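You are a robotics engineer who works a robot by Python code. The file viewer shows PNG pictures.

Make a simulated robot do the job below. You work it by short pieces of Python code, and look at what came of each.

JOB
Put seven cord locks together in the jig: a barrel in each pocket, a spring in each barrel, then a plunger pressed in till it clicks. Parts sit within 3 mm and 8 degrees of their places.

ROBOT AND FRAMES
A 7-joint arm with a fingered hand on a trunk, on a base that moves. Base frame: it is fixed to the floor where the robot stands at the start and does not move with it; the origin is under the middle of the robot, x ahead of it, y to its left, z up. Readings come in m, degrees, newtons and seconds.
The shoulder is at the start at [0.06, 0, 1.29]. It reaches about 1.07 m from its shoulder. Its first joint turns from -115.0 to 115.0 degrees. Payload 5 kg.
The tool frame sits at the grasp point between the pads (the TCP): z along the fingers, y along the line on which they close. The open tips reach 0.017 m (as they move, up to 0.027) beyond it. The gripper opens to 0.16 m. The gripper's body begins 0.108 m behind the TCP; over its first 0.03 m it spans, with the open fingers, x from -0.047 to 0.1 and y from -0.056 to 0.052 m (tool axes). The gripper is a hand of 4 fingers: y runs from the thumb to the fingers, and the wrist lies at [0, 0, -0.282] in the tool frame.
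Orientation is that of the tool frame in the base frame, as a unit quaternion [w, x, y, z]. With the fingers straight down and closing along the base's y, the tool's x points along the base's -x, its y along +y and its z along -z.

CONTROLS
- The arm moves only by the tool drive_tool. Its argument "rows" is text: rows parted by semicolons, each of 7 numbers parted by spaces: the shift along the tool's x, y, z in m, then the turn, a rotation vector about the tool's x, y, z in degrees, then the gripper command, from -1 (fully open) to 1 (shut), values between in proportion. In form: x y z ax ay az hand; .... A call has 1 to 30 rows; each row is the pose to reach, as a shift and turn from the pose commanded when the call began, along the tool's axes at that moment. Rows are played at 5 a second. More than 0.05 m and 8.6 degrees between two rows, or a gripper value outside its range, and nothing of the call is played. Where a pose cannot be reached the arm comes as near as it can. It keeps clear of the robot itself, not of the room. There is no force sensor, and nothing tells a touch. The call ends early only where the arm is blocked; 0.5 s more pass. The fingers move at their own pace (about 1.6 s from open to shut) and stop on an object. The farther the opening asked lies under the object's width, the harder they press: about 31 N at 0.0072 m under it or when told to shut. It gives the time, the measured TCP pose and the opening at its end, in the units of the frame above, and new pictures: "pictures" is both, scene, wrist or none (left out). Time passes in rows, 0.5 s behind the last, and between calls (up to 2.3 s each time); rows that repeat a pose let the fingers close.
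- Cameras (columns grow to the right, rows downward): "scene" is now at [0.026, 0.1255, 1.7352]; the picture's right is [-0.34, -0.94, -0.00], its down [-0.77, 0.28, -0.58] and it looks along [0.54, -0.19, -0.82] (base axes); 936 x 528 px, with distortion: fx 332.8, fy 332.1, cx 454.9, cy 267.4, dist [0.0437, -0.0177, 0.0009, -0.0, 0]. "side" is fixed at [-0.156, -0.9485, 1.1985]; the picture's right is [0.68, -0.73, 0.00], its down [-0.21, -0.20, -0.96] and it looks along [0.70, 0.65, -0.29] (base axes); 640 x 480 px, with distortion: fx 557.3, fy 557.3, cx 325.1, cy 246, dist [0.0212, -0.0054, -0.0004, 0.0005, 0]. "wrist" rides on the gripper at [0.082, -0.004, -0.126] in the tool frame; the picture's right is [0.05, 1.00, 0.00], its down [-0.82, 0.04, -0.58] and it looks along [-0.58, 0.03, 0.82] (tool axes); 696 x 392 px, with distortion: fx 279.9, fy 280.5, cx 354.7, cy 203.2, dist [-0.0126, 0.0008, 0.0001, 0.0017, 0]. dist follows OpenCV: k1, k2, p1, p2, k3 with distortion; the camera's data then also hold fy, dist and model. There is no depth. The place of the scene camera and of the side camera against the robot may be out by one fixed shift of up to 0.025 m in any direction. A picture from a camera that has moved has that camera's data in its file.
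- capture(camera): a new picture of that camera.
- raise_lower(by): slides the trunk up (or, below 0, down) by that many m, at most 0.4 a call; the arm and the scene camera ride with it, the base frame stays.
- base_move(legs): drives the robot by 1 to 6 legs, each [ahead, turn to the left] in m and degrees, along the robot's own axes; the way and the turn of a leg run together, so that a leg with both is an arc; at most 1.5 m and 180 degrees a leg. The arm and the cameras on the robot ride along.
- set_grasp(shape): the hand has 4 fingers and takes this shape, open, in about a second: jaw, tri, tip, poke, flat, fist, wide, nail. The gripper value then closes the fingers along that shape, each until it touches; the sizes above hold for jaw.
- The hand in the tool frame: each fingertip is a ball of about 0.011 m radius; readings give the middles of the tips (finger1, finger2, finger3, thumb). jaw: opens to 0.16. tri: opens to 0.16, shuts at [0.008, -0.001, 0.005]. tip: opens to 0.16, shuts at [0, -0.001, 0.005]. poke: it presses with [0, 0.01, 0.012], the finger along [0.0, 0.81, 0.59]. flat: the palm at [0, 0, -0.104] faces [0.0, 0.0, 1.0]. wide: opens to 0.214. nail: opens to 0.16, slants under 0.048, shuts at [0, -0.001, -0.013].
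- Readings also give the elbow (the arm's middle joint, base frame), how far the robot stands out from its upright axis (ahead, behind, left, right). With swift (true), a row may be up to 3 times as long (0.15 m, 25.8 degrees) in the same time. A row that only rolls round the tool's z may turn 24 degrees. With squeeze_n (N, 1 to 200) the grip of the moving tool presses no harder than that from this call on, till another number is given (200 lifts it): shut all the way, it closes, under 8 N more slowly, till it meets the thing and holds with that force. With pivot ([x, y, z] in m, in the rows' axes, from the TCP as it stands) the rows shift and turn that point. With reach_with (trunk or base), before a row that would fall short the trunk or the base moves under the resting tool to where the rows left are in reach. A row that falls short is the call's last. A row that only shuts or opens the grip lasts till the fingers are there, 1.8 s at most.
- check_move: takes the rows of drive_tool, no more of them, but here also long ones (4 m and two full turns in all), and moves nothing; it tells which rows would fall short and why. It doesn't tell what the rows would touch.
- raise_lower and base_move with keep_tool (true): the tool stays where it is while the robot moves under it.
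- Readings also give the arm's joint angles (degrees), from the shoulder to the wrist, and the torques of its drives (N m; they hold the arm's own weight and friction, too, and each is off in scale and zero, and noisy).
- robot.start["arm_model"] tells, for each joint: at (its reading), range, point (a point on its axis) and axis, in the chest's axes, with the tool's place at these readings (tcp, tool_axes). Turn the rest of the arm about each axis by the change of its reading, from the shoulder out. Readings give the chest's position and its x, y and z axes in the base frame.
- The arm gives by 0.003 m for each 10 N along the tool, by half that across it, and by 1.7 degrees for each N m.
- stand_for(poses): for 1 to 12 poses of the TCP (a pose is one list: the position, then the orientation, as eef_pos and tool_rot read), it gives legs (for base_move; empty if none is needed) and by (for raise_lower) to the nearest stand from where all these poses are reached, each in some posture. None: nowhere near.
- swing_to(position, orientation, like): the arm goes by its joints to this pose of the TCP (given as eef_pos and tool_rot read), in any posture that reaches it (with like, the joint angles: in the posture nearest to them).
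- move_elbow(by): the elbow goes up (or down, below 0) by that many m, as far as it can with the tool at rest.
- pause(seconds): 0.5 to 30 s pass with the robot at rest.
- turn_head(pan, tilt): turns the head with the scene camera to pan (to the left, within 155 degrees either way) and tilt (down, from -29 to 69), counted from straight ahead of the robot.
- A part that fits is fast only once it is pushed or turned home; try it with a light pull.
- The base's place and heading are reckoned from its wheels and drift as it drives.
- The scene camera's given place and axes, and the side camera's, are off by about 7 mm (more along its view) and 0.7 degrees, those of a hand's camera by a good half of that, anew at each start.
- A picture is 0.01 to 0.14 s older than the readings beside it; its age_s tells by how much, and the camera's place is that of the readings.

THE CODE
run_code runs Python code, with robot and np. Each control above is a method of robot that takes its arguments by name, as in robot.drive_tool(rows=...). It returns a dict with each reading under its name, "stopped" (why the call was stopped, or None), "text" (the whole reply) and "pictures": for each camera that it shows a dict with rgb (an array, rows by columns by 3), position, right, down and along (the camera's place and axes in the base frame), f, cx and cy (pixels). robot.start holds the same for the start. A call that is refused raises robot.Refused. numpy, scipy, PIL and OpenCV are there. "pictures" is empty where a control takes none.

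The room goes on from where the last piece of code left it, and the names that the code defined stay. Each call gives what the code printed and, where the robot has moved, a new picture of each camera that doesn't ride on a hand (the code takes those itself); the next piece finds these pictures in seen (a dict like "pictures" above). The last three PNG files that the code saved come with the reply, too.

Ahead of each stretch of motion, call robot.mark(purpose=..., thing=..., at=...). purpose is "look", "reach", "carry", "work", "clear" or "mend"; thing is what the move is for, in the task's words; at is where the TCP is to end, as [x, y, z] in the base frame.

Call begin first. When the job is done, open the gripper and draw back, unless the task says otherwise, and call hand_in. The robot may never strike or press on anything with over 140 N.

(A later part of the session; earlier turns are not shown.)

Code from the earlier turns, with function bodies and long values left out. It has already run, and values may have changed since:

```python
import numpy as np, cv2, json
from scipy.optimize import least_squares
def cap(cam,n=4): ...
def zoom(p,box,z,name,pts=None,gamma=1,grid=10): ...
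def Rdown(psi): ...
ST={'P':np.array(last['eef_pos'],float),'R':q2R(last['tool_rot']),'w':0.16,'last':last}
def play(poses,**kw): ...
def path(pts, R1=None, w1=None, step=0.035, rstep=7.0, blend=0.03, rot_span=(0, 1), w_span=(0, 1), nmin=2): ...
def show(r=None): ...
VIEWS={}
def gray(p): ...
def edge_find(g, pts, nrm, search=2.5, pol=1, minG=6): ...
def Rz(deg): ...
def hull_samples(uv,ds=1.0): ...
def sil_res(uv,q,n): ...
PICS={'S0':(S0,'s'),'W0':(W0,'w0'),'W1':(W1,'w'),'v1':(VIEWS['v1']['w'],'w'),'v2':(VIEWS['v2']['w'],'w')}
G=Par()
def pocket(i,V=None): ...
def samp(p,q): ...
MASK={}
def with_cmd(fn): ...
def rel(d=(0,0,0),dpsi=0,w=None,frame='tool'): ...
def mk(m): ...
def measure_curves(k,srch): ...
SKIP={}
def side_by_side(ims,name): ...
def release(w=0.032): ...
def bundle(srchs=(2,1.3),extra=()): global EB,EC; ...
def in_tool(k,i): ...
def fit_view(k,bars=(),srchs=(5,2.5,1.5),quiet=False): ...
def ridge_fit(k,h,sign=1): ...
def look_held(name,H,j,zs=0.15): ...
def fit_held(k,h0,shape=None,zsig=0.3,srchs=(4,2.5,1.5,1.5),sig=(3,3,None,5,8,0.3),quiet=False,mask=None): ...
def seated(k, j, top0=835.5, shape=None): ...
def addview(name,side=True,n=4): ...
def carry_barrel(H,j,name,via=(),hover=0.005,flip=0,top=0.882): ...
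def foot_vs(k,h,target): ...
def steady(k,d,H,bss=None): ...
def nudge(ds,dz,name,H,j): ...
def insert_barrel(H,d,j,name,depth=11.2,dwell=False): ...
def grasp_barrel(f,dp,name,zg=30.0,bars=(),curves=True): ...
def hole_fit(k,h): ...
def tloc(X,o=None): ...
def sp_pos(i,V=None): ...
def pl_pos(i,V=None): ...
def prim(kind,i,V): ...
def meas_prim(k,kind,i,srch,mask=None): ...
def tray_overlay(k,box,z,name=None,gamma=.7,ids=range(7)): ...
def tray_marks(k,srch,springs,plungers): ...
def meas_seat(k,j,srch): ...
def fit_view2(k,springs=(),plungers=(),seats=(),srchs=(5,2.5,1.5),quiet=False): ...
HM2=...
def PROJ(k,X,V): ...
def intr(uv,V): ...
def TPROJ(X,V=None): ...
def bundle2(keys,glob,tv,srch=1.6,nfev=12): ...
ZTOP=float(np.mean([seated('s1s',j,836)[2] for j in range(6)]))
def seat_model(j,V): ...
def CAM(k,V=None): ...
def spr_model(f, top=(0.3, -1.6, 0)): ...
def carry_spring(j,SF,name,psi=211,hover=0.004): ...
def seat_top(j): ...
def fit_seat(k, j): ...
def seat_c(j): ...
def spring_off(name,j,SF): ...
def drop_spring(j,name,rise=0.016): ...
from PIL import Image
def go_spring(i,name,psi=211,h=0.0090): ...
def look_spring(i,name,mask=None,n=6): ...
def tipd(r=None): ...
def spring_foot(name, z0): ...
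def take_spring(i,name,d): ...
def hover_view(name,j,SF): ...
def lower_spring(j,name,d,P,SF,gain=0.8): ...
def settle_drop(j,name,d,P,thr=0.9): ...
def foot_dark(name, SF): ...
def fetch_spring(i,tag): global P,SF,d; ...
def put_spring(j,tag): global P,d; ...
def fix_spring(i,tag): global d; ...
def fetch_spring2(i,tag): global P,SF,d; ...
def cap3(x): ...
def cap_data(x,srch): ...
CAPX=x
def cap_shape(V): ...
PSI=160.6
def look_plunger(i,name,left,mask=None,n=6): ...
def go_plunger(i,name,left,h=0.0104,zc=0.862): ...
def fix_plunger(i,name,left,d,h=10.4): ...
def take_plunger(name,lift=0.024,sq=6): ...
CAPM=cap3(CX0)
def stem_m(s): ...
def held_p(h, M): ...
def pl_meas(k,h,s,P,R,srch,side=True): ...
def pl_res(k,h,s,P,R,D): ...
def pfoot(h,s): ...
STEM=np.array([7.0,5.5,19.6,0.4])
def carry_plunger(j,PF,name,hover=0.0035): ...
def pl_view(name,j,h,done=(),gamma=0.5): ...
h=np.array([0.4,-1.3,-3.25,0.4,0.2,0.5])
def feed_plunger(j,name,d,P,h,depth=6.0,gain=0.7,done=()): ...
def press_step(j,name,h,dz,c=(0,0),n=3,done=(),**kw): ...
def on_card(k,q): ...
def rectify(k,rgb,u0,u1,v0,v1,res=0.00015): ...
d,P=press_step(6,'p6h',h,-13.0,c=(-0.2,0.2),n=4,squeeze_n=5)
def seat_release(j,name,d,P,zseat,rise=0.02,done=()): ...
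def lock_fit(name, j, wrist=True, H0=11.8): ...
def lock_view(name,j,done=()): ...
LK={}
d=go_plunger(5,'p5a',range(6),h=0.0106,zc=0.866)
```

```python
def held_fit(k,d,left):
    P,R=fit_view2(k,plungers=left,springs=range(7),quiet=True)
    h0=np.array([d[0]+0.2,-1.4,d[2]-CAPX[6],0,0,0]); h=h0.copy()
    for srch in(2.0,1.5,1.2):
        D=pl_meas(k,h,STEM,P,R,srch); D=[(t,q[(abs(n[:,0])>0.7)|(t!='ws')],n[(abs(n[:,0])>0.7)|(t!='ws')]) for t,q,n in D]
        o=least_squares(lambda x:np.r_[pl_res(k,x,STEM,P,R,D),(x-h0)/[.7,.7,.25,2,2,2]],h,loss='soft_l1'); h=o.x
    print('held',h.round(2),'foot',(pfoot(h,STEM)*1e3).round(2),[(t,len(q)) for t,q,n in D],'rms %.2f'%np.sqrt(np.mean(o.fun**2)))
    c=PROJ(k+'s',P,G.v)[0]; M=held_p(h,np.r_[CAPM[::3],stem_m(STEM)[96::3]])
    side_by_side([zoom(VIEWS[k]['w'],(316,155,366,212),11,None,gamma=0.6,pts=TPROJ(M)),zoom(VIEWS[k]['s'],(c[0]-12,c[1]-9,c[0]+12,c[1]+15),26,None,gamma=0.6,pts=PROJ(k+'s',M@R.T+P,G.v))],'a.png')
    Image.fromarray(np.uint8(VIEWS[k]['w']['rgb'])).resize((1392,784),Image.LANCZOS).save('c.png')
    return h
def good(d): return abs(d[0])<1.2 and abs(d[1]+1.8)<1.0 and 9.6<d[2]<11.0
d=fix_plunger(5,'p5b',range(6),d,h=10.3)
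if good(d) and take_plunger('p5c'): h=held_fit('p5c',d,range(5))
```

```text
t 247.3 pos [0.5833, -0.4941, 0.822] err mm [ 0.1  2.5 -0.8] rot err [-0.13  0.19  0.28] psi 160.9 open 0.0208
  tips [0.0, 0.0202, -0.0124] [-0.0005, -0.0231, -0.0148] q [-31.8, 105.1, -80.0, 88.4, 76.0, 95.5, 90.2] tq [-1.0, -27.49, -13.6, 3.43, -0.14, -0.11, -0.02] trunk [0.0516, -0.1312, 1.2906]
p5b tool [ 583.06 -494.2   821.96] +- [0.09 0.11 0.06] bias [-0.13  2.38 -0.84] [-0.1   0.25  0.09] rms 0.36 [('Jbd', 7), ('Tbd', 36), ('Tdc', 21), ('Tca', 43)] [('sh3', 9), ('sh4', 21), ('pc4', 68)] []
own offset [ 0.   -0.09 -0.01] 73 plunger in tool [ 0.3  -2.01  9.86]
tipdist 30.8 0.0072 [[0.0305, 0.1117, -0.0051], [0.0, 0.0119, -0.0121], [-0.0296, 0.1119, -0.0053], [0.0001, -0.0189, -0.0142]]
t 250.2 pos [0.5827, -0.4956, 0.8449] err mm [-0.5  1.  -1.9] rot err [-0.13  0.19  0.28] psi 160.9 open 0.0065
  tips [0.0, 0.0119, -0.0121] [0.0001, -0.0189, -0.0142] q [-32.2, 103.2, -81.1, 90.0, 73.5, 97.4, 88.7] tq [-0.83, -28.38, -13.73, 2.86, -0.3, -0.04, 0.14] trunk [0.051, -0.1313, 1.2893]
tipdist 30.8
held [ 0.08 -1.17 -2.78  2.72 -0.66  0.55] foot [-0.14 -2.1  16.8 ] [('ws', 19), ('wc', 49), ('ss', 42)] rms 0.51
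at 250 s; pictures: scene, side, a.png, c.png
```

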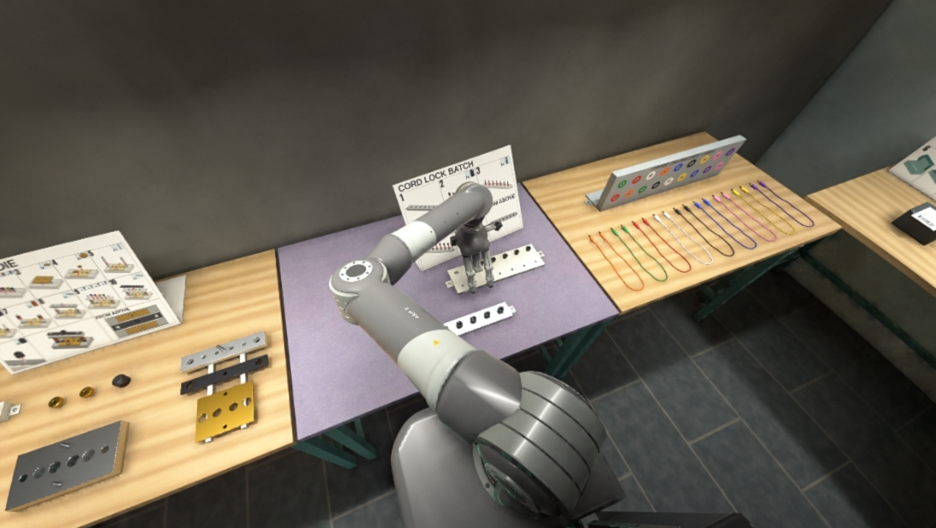

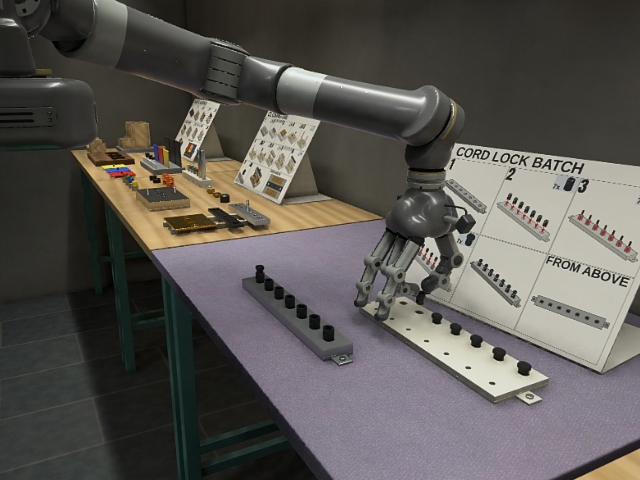

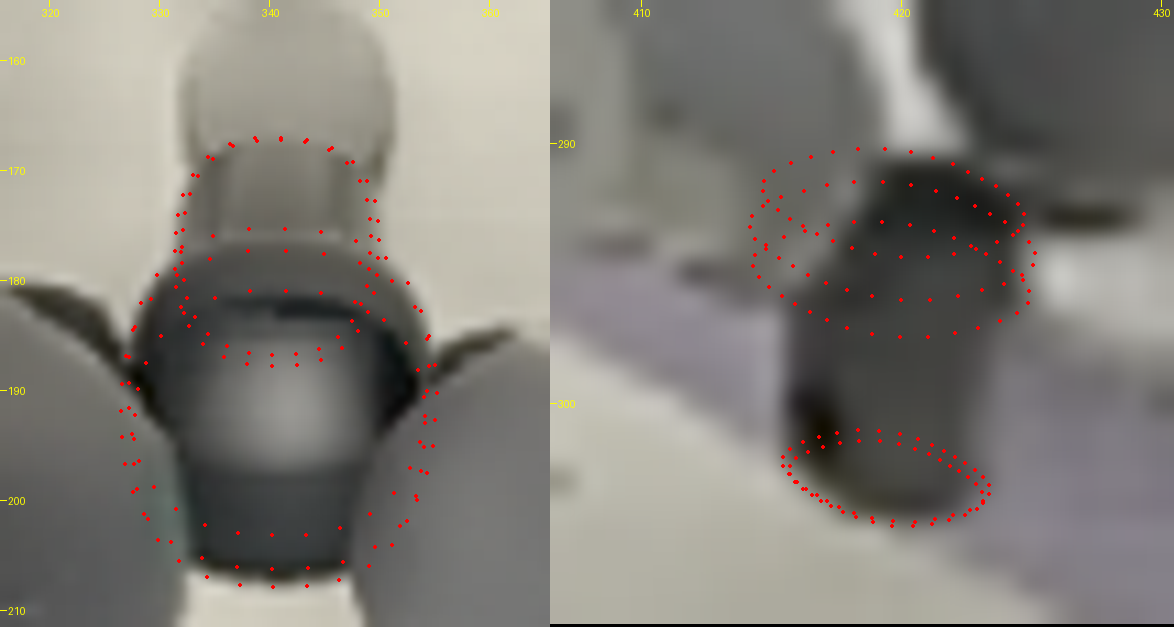

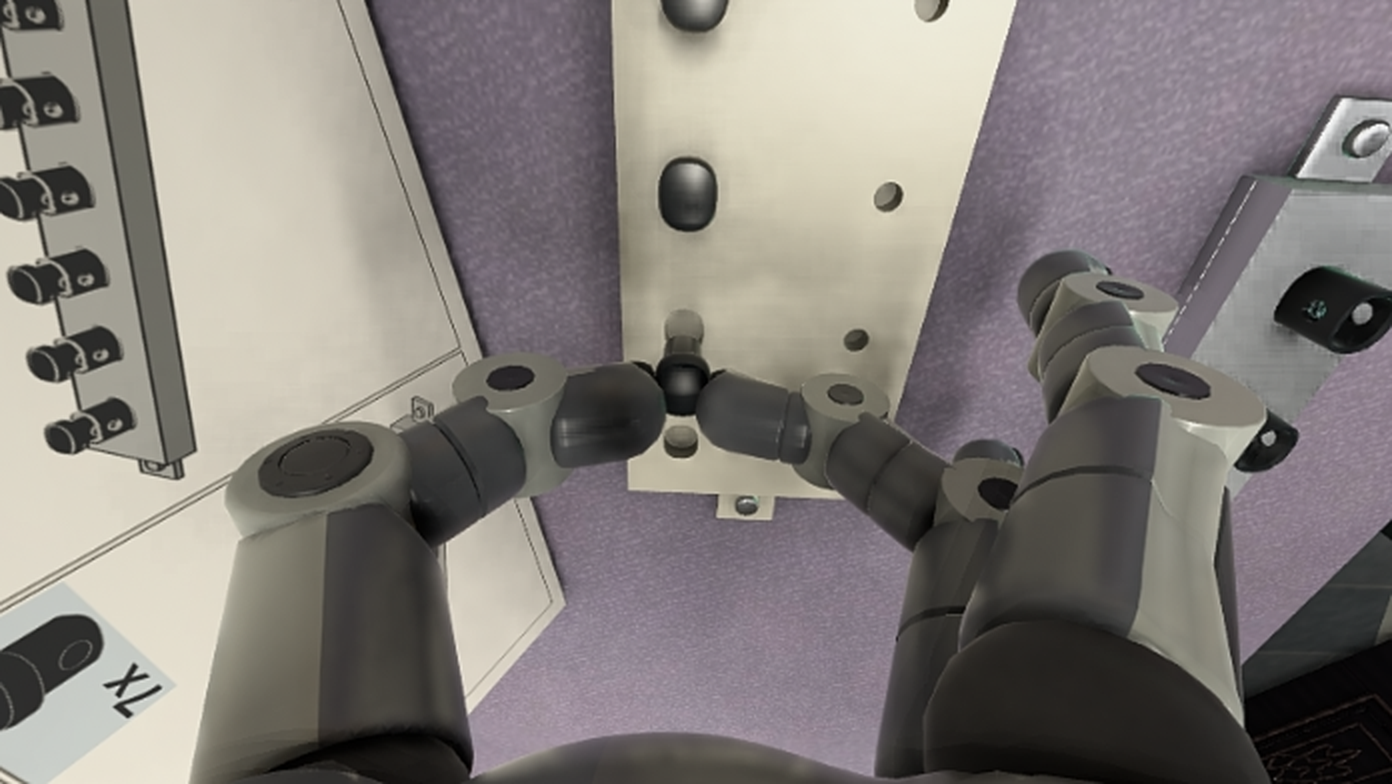

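```python
w=cap('wrist',16)
im=rectify('p5c',w['rgb'],0.135,0.215,0.05,0.115,0.00006)
im=255*(np.clip(im,0,255)/255)**0.6
from PIL import ImageDraw
I=Image.fromarray(np.uint8(im)); dr=ImageDraw.Draw(I)
for x in range(0,I.size[0],100): dr.line([x,0,x,8],fill=(255,0,0)); dr.text((x+2,8),str(x),fill=(255,0,0))
for y in range(0,I.size[1],100): dr.line([0,y,8,y],fill=(255,0,0)); dr.text((10,y-5),str(y),fill=(255,0,0))
I.save('a.png'); print(I.size); CARD5=im
```

```text
(1334, 1084)
at 250 s; pictures: a.png
```

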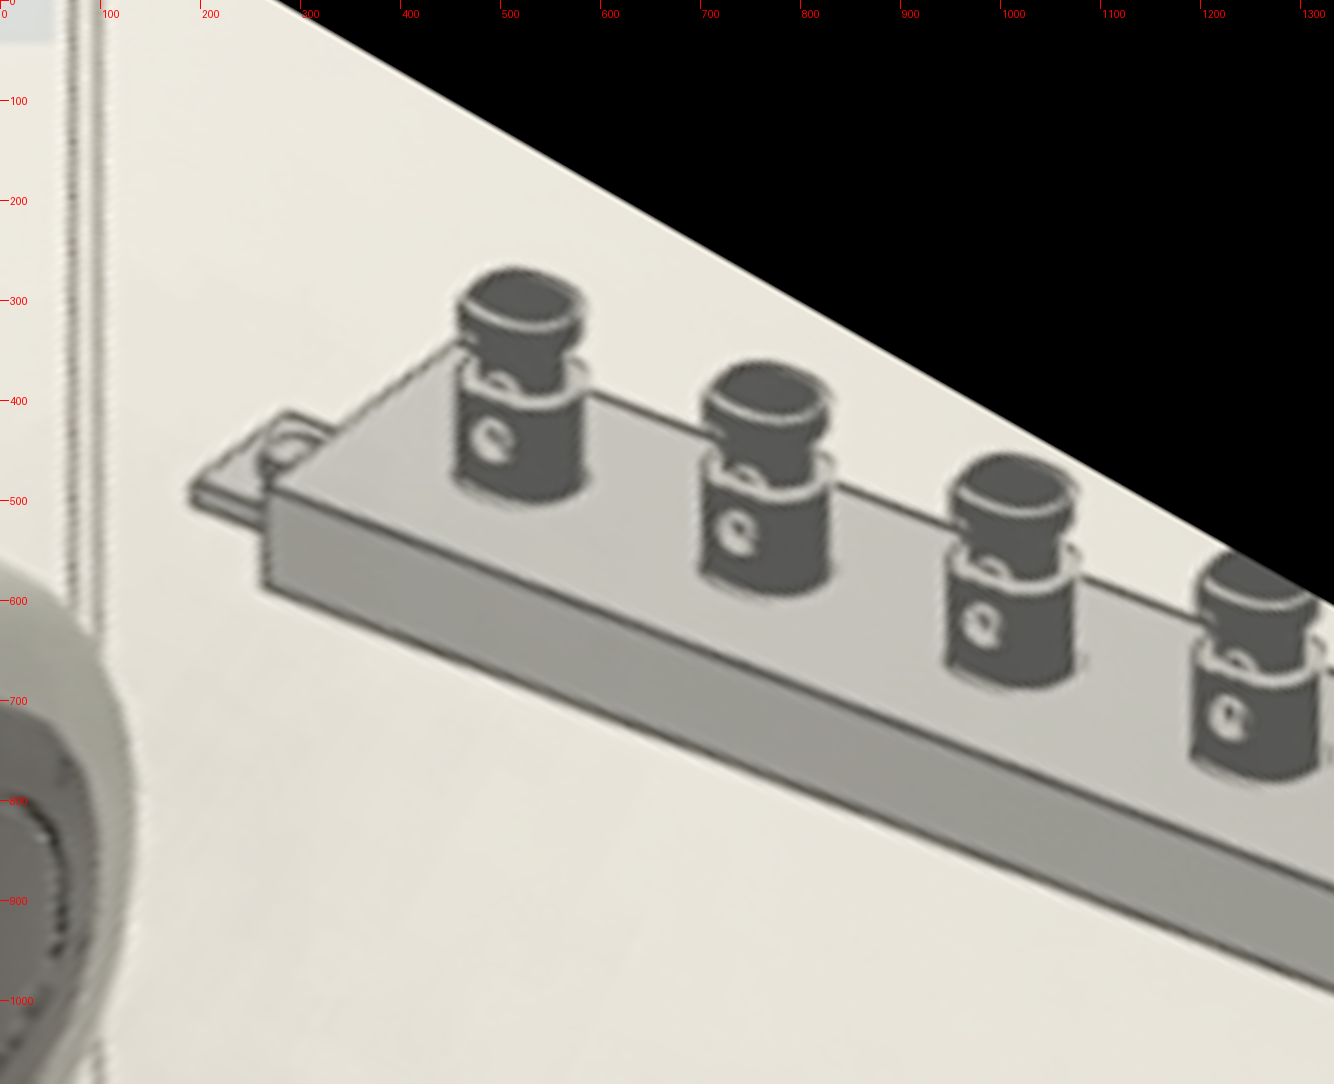

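```python
PF=pfoot(h,STEM); BB=np.array([-0.001,0.0007,-0.0019])
carry_plunger(5,PF,'p5d'); d,P=pl_view('p5d',5,h,done=(6,))
```

```text
rows 17
t 253.8 pos [0.4709, -0.2435, 0.8563] err mm [-2.3  1.1 -1.9] rot err [-0.13  0.19  0.28] psi 160.9 open 0.0065
  tips [0.0, 0.0119, -0.0121] [0.0001, -0.0189, -0.0142] q [-74.7, 100.2, -70.3, 129.3, 80.5, 97.9, 90.4] tq [-0.69, -18.52, -12.25, 4.6, -0.14, -0.05, 0.04] trunk [0.0523, -0.1316, 1.2894]
tipdist 30.8
p5d tool [ 472.25 -243.1   855.89] +- [0.22 0.21 0.18] bias [-0.95  1.54 -2.32] [-0.11  0.24  0.05] rms 0.52 [('Jbd', 32), ('Jca', 32)] [] [(4, 48)]
FOOT-RIM [-0.75  0.29 -3.07] cap top over rim 22.66
at 254 s; pictures: scene, side, a.png, b.png
```

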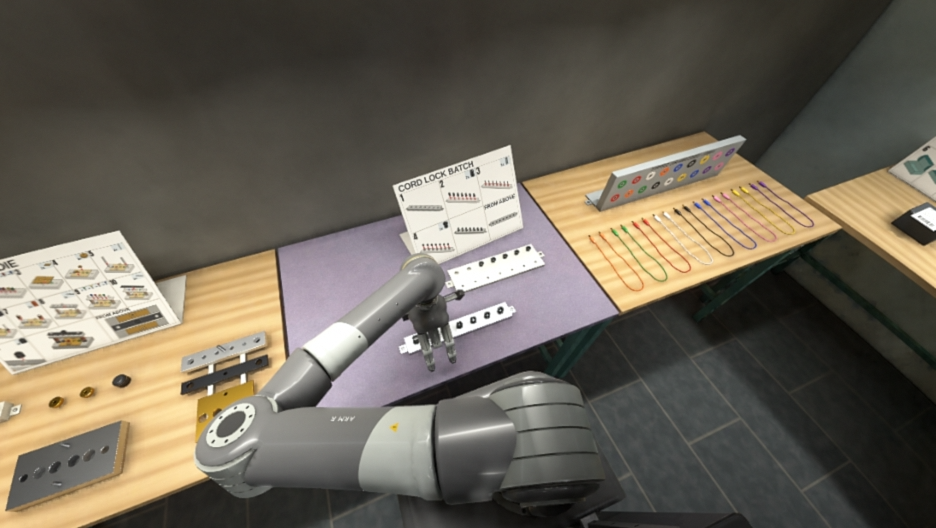

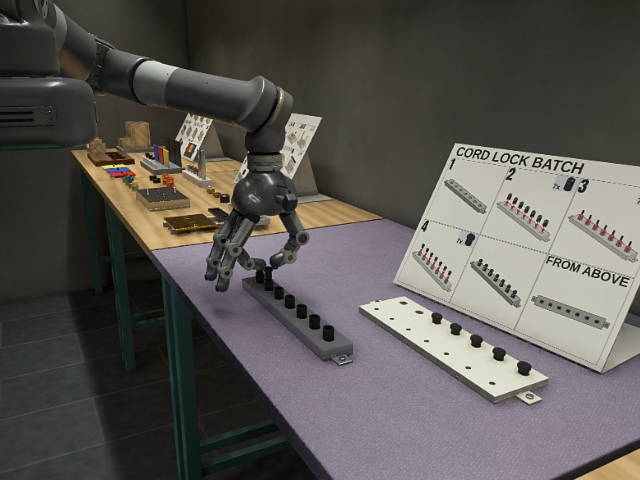

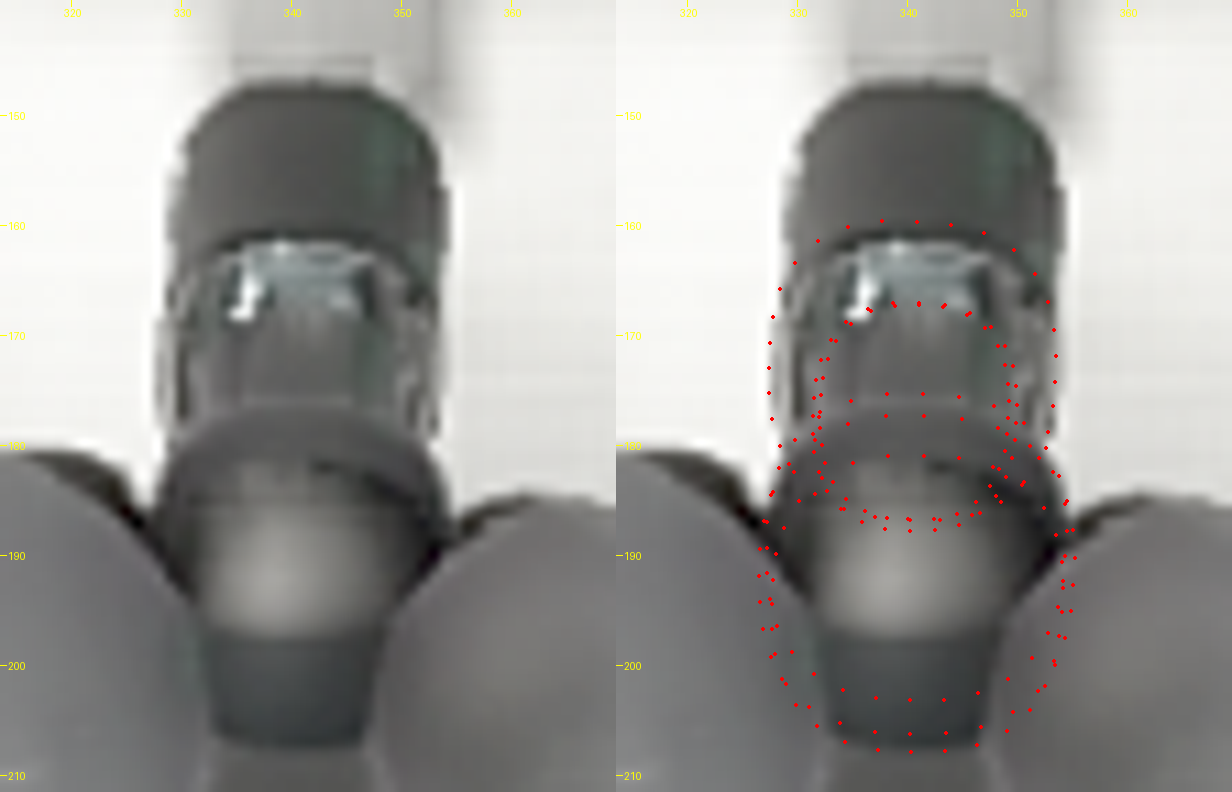

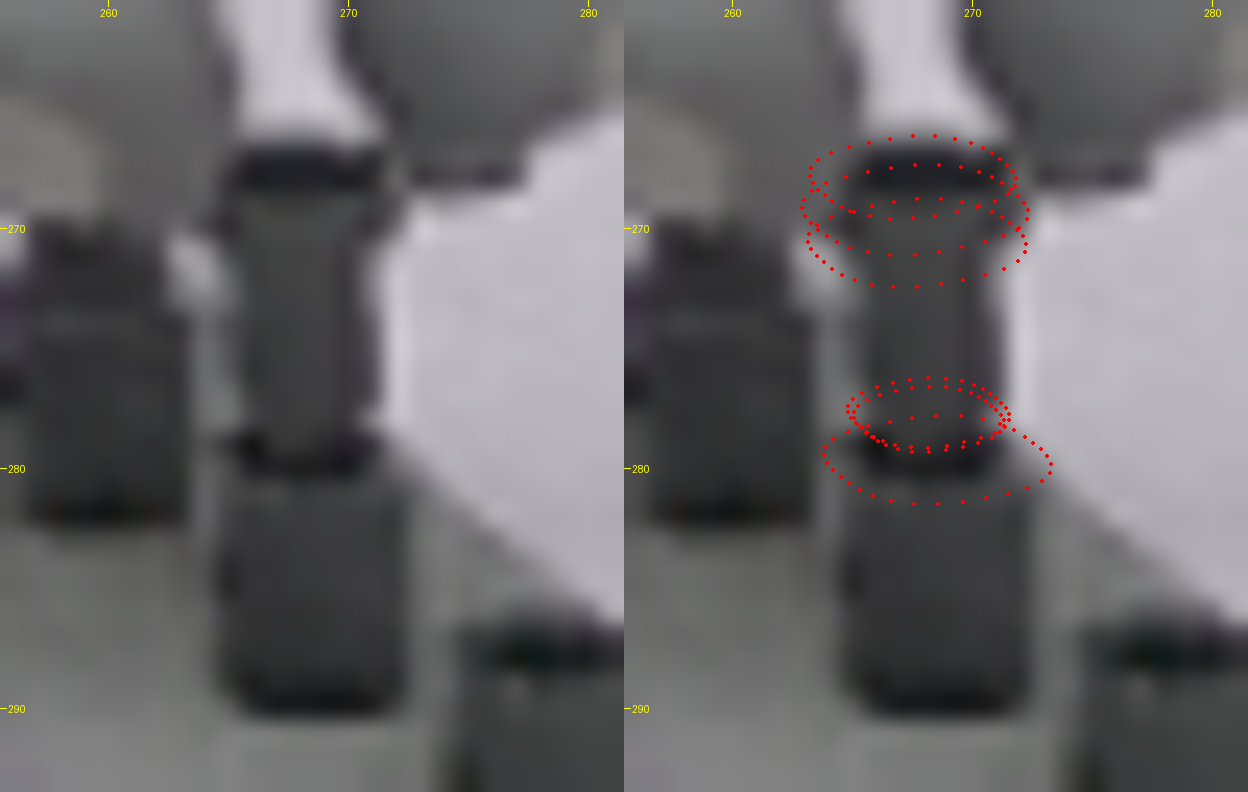

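```python
d,P=feed_plunger(5,'p5e',d+[-0.4,0.3,0],P,h,depth=5.5,gain=0.8,done=(6,))
```

```text
t 255.3 pos [0.4722, -0.2452, 0.8491] err mm [-1.1  0.5 -0.5] rot err [-0.13  0.19  0.28] psi 160.9 open 0.0065
  tips [0.0, 0.0119, -0.0121] [0.0001, -0.0189, -0.0142] q [-74.4, 100.9, -69.5, 128.7, 81.6, 97.5, 90.6] tq [-0.89, -19.12, -12.15, 5.66, -0.24, -0.12, 0.08] trunk [0.0524, -0.1317, 1.2894]
tipdist 30.8
p5e tool [ 472.59 -244.75  848.33] +- [0.21 0.2  0.17] bias [-0.75  0.9  -1.3 ] [-0.18  0.17  0.09] rms 0.53 [('Jbd', 31), ('Jca', 32)] [] [(4, 54)]
FOOT-RIM [ 0.69 -0.62  4.48] cap top over rim 15.10
at 255 s; pictures: scene, side, a.png, b.png
```

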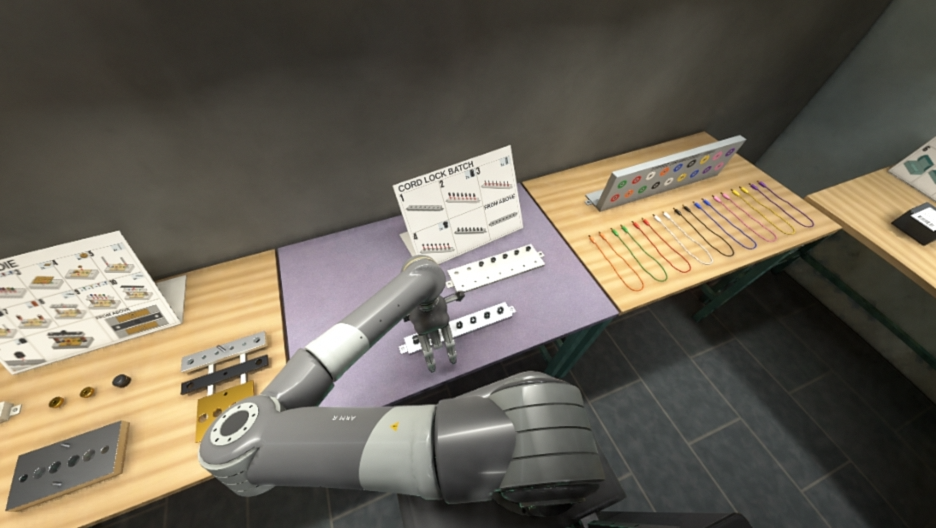

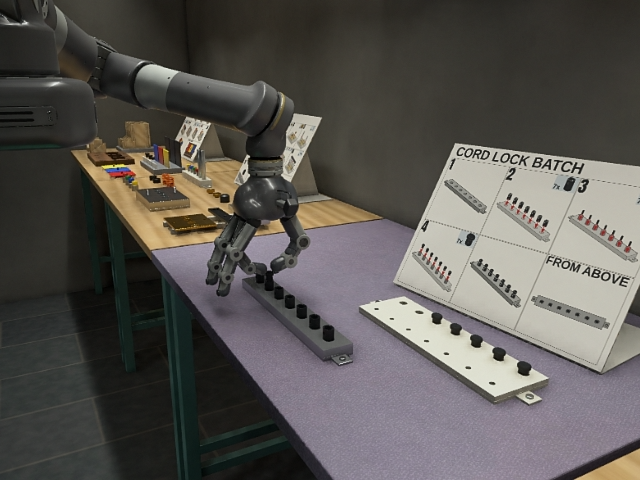

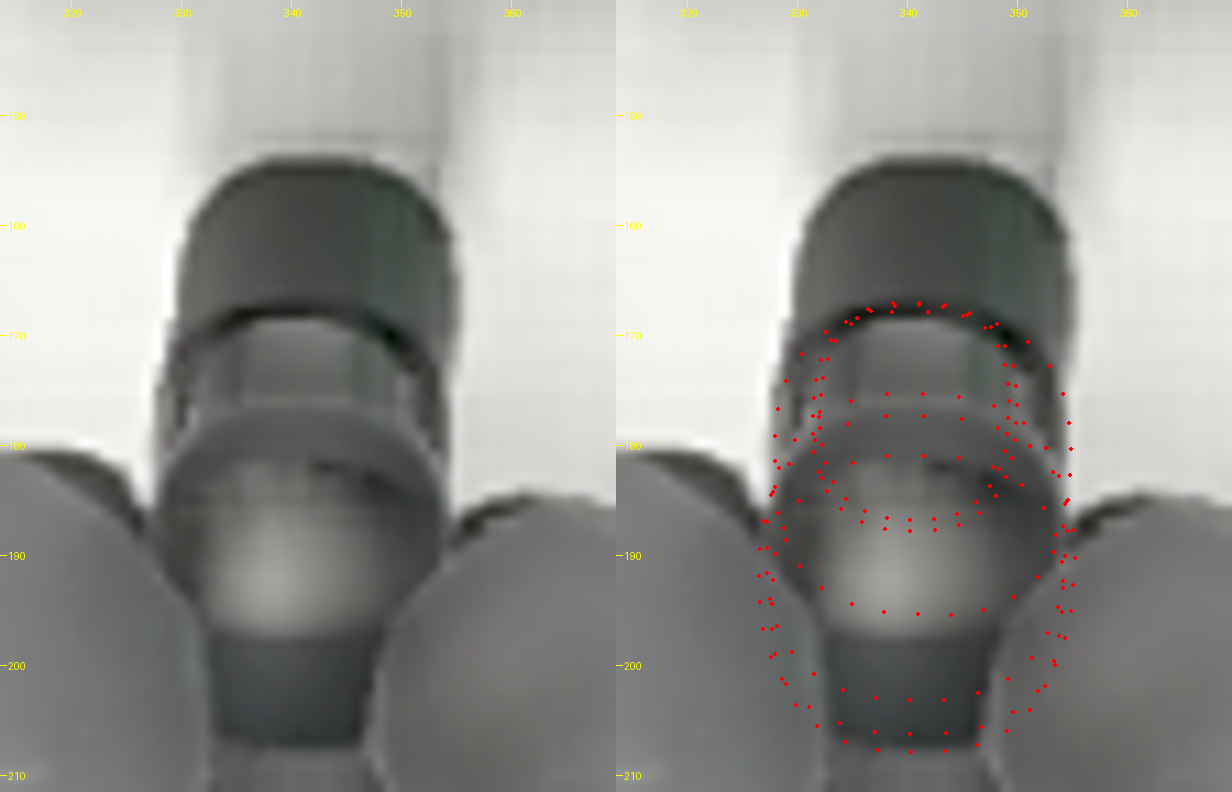

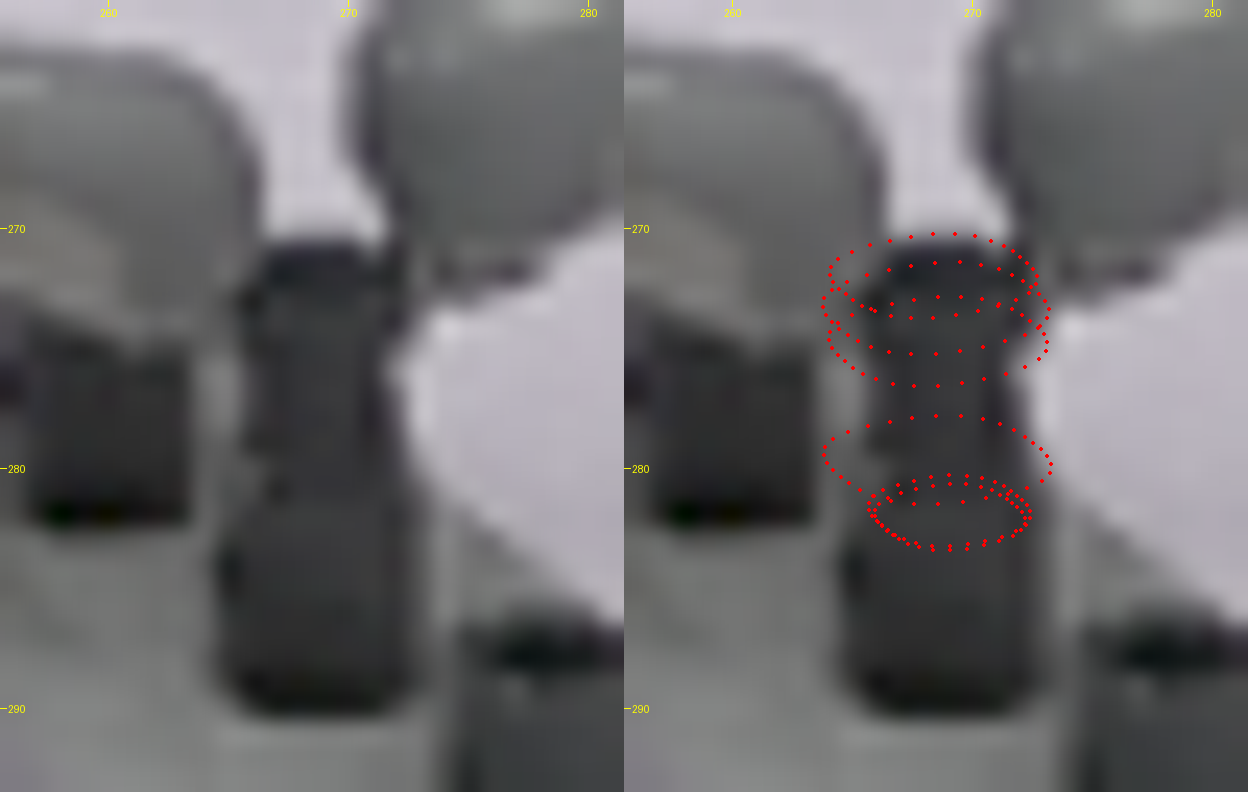

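```python
def press_pull(j,tag,h,d,P,done,over=10.3,pull=4.5):
    home=ZTOP+13.0+h[2]; dz=P[2]*1e3-home+over
    # centre the cap, not the foot: the bore sets the plunger plumb
    off=d[:2]+(h[:2]-pfoot(h,STEM)[:2]*1e3)*0.5; c=-off*0.6
    robot.mark(purpose='work',thing='plunger',at=np.r_[P[:2],home/1e3].tolist())
    ps=[rel((*c,dz*f)) for f in(.2,.42,.64,.84,1,1)]
    play(ps,squeeze_n=14); show(); print('tipdist %.1f'%tipd())
    k1=tag+'f'; addview(k1,n=6); SKIP[k1]=SKIP['s2']; MASK[k1]=mk(HM2); P1,R1=fit_view2(k1,seats=[i for i in range(7) if i!=j and i not in done],quiet=True)
    print('pressed: TCP %.2f (home %.2f), arm gave %.1f mm'%(P1[2]*1e3,home,P1[2]*1e3-ST['P'][2]*1e3+1.4))
    robot.mark(purpose='work',thing='plunger',at=np.r_[P[:2],(home+pull)/1e3].tolist())
    play([rel((0,0,-(over+pull)*f)) for f in(.3,.6,.82,1)],squeeze_n=5); show(); print('tipdist %.1f'%tipd())
    k2=tag+'g'; addview(k2,n=8); SKIP[k2]=SKIP['s2']; MASK[k2]=mk(HM2); P2,R2=fit_view2(k2,seats=[i for i in range(7) if i!=j and i not in done],quiet=True)
    d2=R2.T@(P2+R2@(h[:3]/1e3*0.5+pfoot(h,STEM)*0.5)-seat_c(j))*1e3; print('pulled: TCP %.2f, %.2f over home'%(P2[2]*1e3,P2[2]*1e3-home),'offset',d2[:2].round(2))
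    box=(318,142,366,212); c=PROJ(k2+'s',seat_c(j),G.v)[0]; sb=(c[0]-10,c[1]-16,c[0]+10,c[1]+14); rim=seat_model(j,G.v)[::3]
    side_by_side([zoom(VIEWS[k]['w'],box,10,None,gamma=.5,pts=PROJ(k,rim,G.v)) for k in(tag+'e',k1,k2)],'a.png')
    side_by_side([zoom(VIEWS[k]['s'],sb,24,None,gamma=.5,pts=PROJ(k+'s',rim,G.v)) for k in(tag+'e',k1,k2)],'b.png')
    return d2,P2,home
d,P,home=press_pull(5,'p5',h,d,P,(6,))
```

```text
t 256.7 pos [0.4724, -0.2444, 0.8429] err mm [-1.   0.8  5.7] rot err [-0.35 -0.11  0.28] psi 160.9 open 0.009
  tips [-0.0004, 0.0129, -0.0125] [0.0001, -0.0189, -0.0142] q [-74.2, 100.6, -68.5, 128.4, 83.1, 95.8, 91.1] tq [-0.95, -13.79, -4.88, 2.14, -0.53, -0.3, 0.13] trunk [0.0513, -0.1301, 1.291]
tipdist 31.8
pressed: TCP 842.92 (home 846.23), arm gave 7.1 mm
t 258.3 pos [0.4713, -0.2442, 0.8498] err mm [-2.1  1.  -2.2] rot err [-0.13  0.19  0.18] psi 160.8 open 0.0057
  tips [0.0, 0.0133, -0.0119] [0.0001, -0.0178, -0.013] q [-74.1, 99.5, -69.0, 128.9, 81.7, 95.9, 90.8] tq [-0.91, -18.79, -11.79, 4.53, -0.26, -0.11, 0.08] trunk [0.053, -0.1306, 1.2904]
tipdist 31.1
pulled: TCP 849.13, 2.90 over home offset [-0.03  1.11]
at 258 s; pictures: scene, side, a.png, b.png
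```

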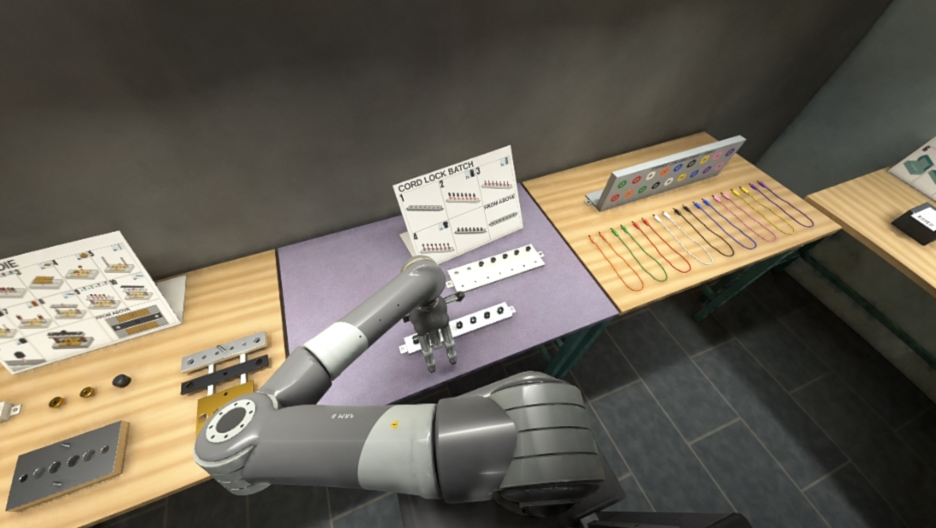

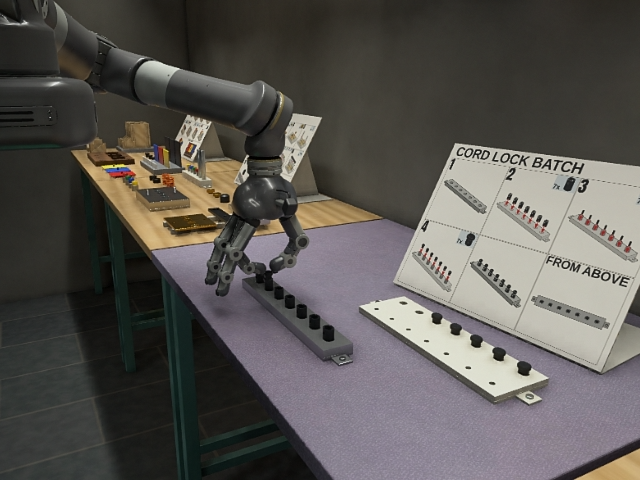

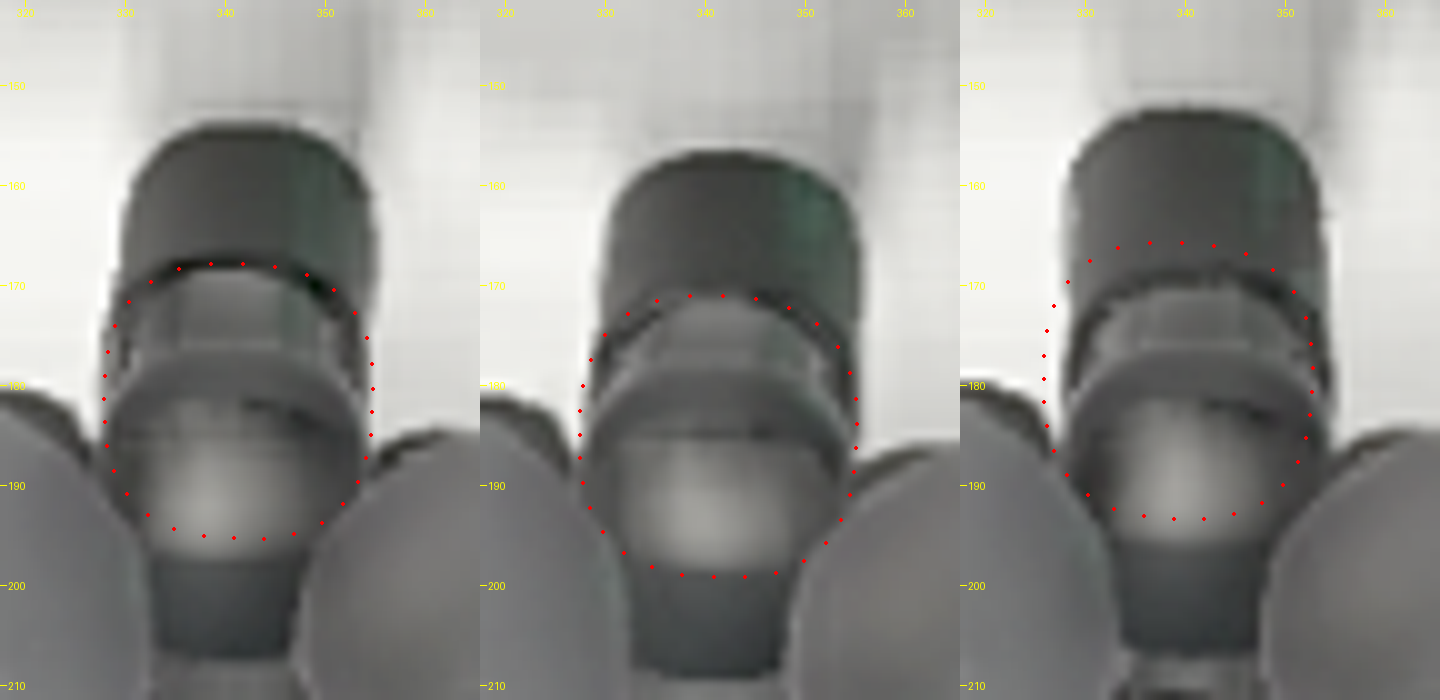

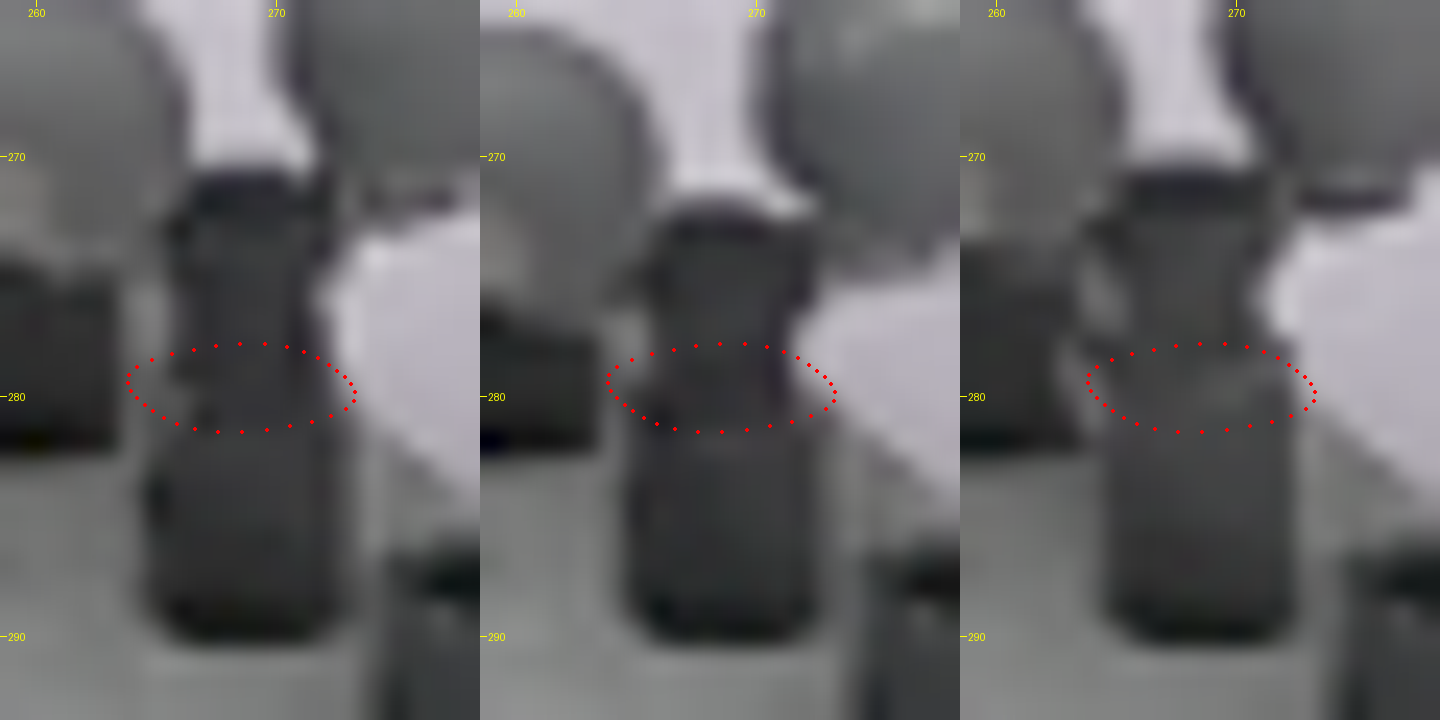

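```python
LK[5]=seat_release(5,'p5i',d,P,home-0.8,done=(6,))
```

```text
t 259.0 pos [0.4722, -0.2445, 0.8449] err mm [-1.9  1.  -2.4] rot err [-0.13  0.19  0.18] psi 160.8 open 0.0058
  tips [0.0, 0.0133, -0.0119] [0.0001, -0.0178, -0.013] q [-74.0, 99.9, -68.7, 128.4, 82.2, 95.6, 91.1] tq [-0.95, -17.61, -11.67, 4.37, -0.2, -0.13, 0.12] trunk [0.0527, -0.1304, 1.2905]
t 261.0 pos [0.4706, -0.2459, 0.8636] err mm [-3.5 -0.4 -3.7] rot err [-0.13  0.19  0.18] psi 160.8 open 0.0199
  tips [0.0, 0.02, -0.0118] [-0.0005, -0.0233, -0.0133] q [-73.8, 97.6, -70.4, 129.8, 79.4, 95.9, 90.2] tq [-0.94, -19.13, -12.6, 4.21, -0.18, -0.06, 0.04] trunk [0.0529, -0.1306, 1.2904]
lock 5 cap offset [ 0.56 -0.32] cap top over rim 13.17 [36, 51]
at 261 s; pictures: scene, side, a.png
```

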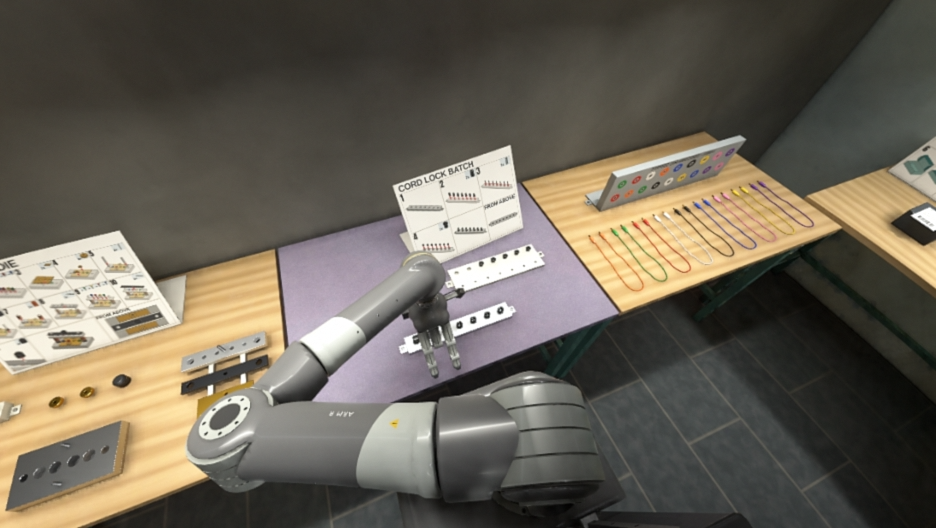

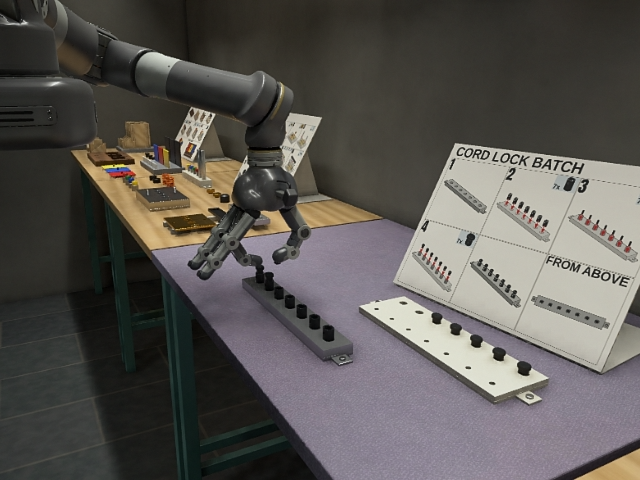

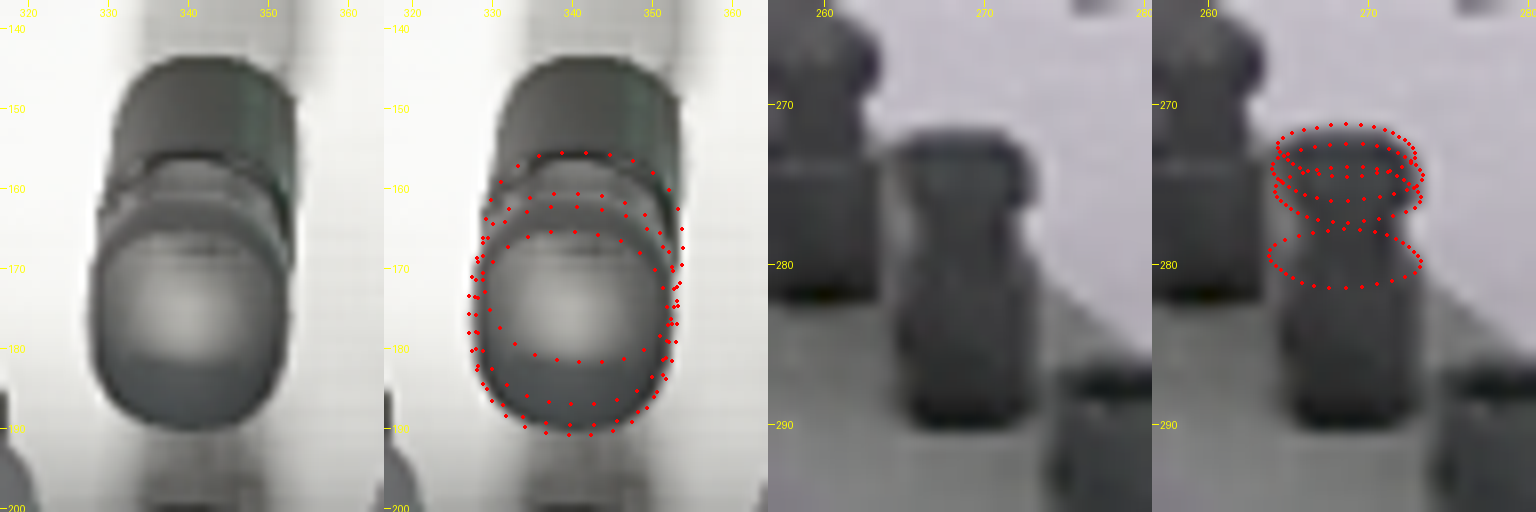

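```python
def fetch_plunger(i):
    global d,P,h
    tag='p%d'%i; done=tuple(range(i+1,7))
    d=go_plunger(i,tag+'a',range(i+1),h=0.0105,zc=0.866)
    if not good(d):
        if abs(d[0])>4 or abs(d[1]+1.9)>4: print('far off'); return
        d=fix_plunger(i,tag+'b',range(i+1),d,h=10.35)
    if not good(d): print('still off'); return
    fetch_plunger2(i)
def fetch_plunger2(i):
    global d,P,h
    tag='p%d'%i; done=tuple(range(i+1,7))
    if not take_plunger(tag+'c'): return
    h=held_fit(tag+'c',d,range(i)); Image.open('a.png').save('c.png')
    if np.abs(h[3:]).max()>5 or abs(h[0])>2: print('check the hold'); return
    carry_plunger(i,pfoot(h,STEM),tag+'d'); d,P=pl_view(tag+'d',i,h,done=done)
BP=np.array([-0.0002,0.002,-0.0012]); BB=np.array([-0.001,0.001,-0.002]); fetch_plunger(4)
```

```text
rows 17
t 264.6 pos [0.568, -0.537, 0.8211] err mm [-0.3  1.8 -2.7] rot err [-0.13  0.19  0.18] psi 160.8 open 0.0199
  tips [0.0, 0.02, -0.0118] [-0.0005, -0.0233, -0.0133] q [-25.9, 104.6, -80.2, 85.0, 75.2, 94.7, 88.0] tq [-0.97, -28.39, -13.77, 3.4, -0.12, -0.16, 0.07] trunk [0.0529, -0.1307, 1.2899]
p4a tool [ 568.62 -536.63  822.71] +- [0.14 0.1  0.06] bias [ 0.3   2.16 -1.08] [-0.16  0.2   0.13] rms 0.43 [('Jab', 3), ('Tbd', 40), ('Tdc', 20), ('Tca', 40)] [('sh2', 9), ('sh3', 22), ('sh6', 12), ('pc3', 67)] []
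own offset [-0.    0.06  0.  ] 72 plunger in tool [ 0.22 -1.48 10.61]
tipdist 31.6 0.0079 [[0.0304, 0.1155, -0.0059], [0.0004, 0.0126, -0.0127], [-0.0295, 0.109, -0.0015], [0.0003, -0.019, -0.0148]]
t 267.2 pos [0.5681, -0.537, 0.845] err mm [-0.2  1.8 -2.8] rot err [-0.13  0.19  0.18] psi 160.8 open 0.0077
  tips [0.0004, 0.0126, -0.0127] [0.0003, -0.019, -0.0148] q [-26.4, 102.2, -80.6, 86.9, 72.7, 95.9, 86.7] tq [-0.99, -28.33, -13.45, 2.35, -0.27, 0.0, 0.05] trunk [0.053, -0.1307, 1.2899]
tipdist 31.6
held [ 0.33 -1.57 -2.78  1.    0.52  0.24] foot [ 0.5  -1.91 16.81] [('ws', 24), ('wc', 49), ('ss', 45)] rms 0.56
rows 17
t 270.8 pos [0.4561, -0.2845, 0.8553] err mm [-2.6  2.2 -3. ] rot err [-0.13  0.19  0.18] psi 160.8 open 0.0077
  tips [0.0004, 0.0126, -0.0127] [0.0003, -0.019, -0.0148] q [-67.6, 99.3, -69.5, 129.4, 81.1, 96.3, 83.9] tq [-1.33, -18.29, -12.27, 4.84, -0.11, -0.16, 0.05] trunk [0.0518, -0.1304, 1.2924]
tipdist 31.6
p4d tool [ 457.81 -285.25  855.41] +- [0.21 0.22 0.18] bias [-0.86  1.49 -2.91] [-0.3   0.25  0.08] rms 0.52 [('Jbd', 30), ('Jca', 29)] [] [(3, 48)]
FOOT-RIM [-0.39  0.08 -2.59] cap top over rim 22.19
at 271 s; pictures: scene, side, c.png, a.png, b.png
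```

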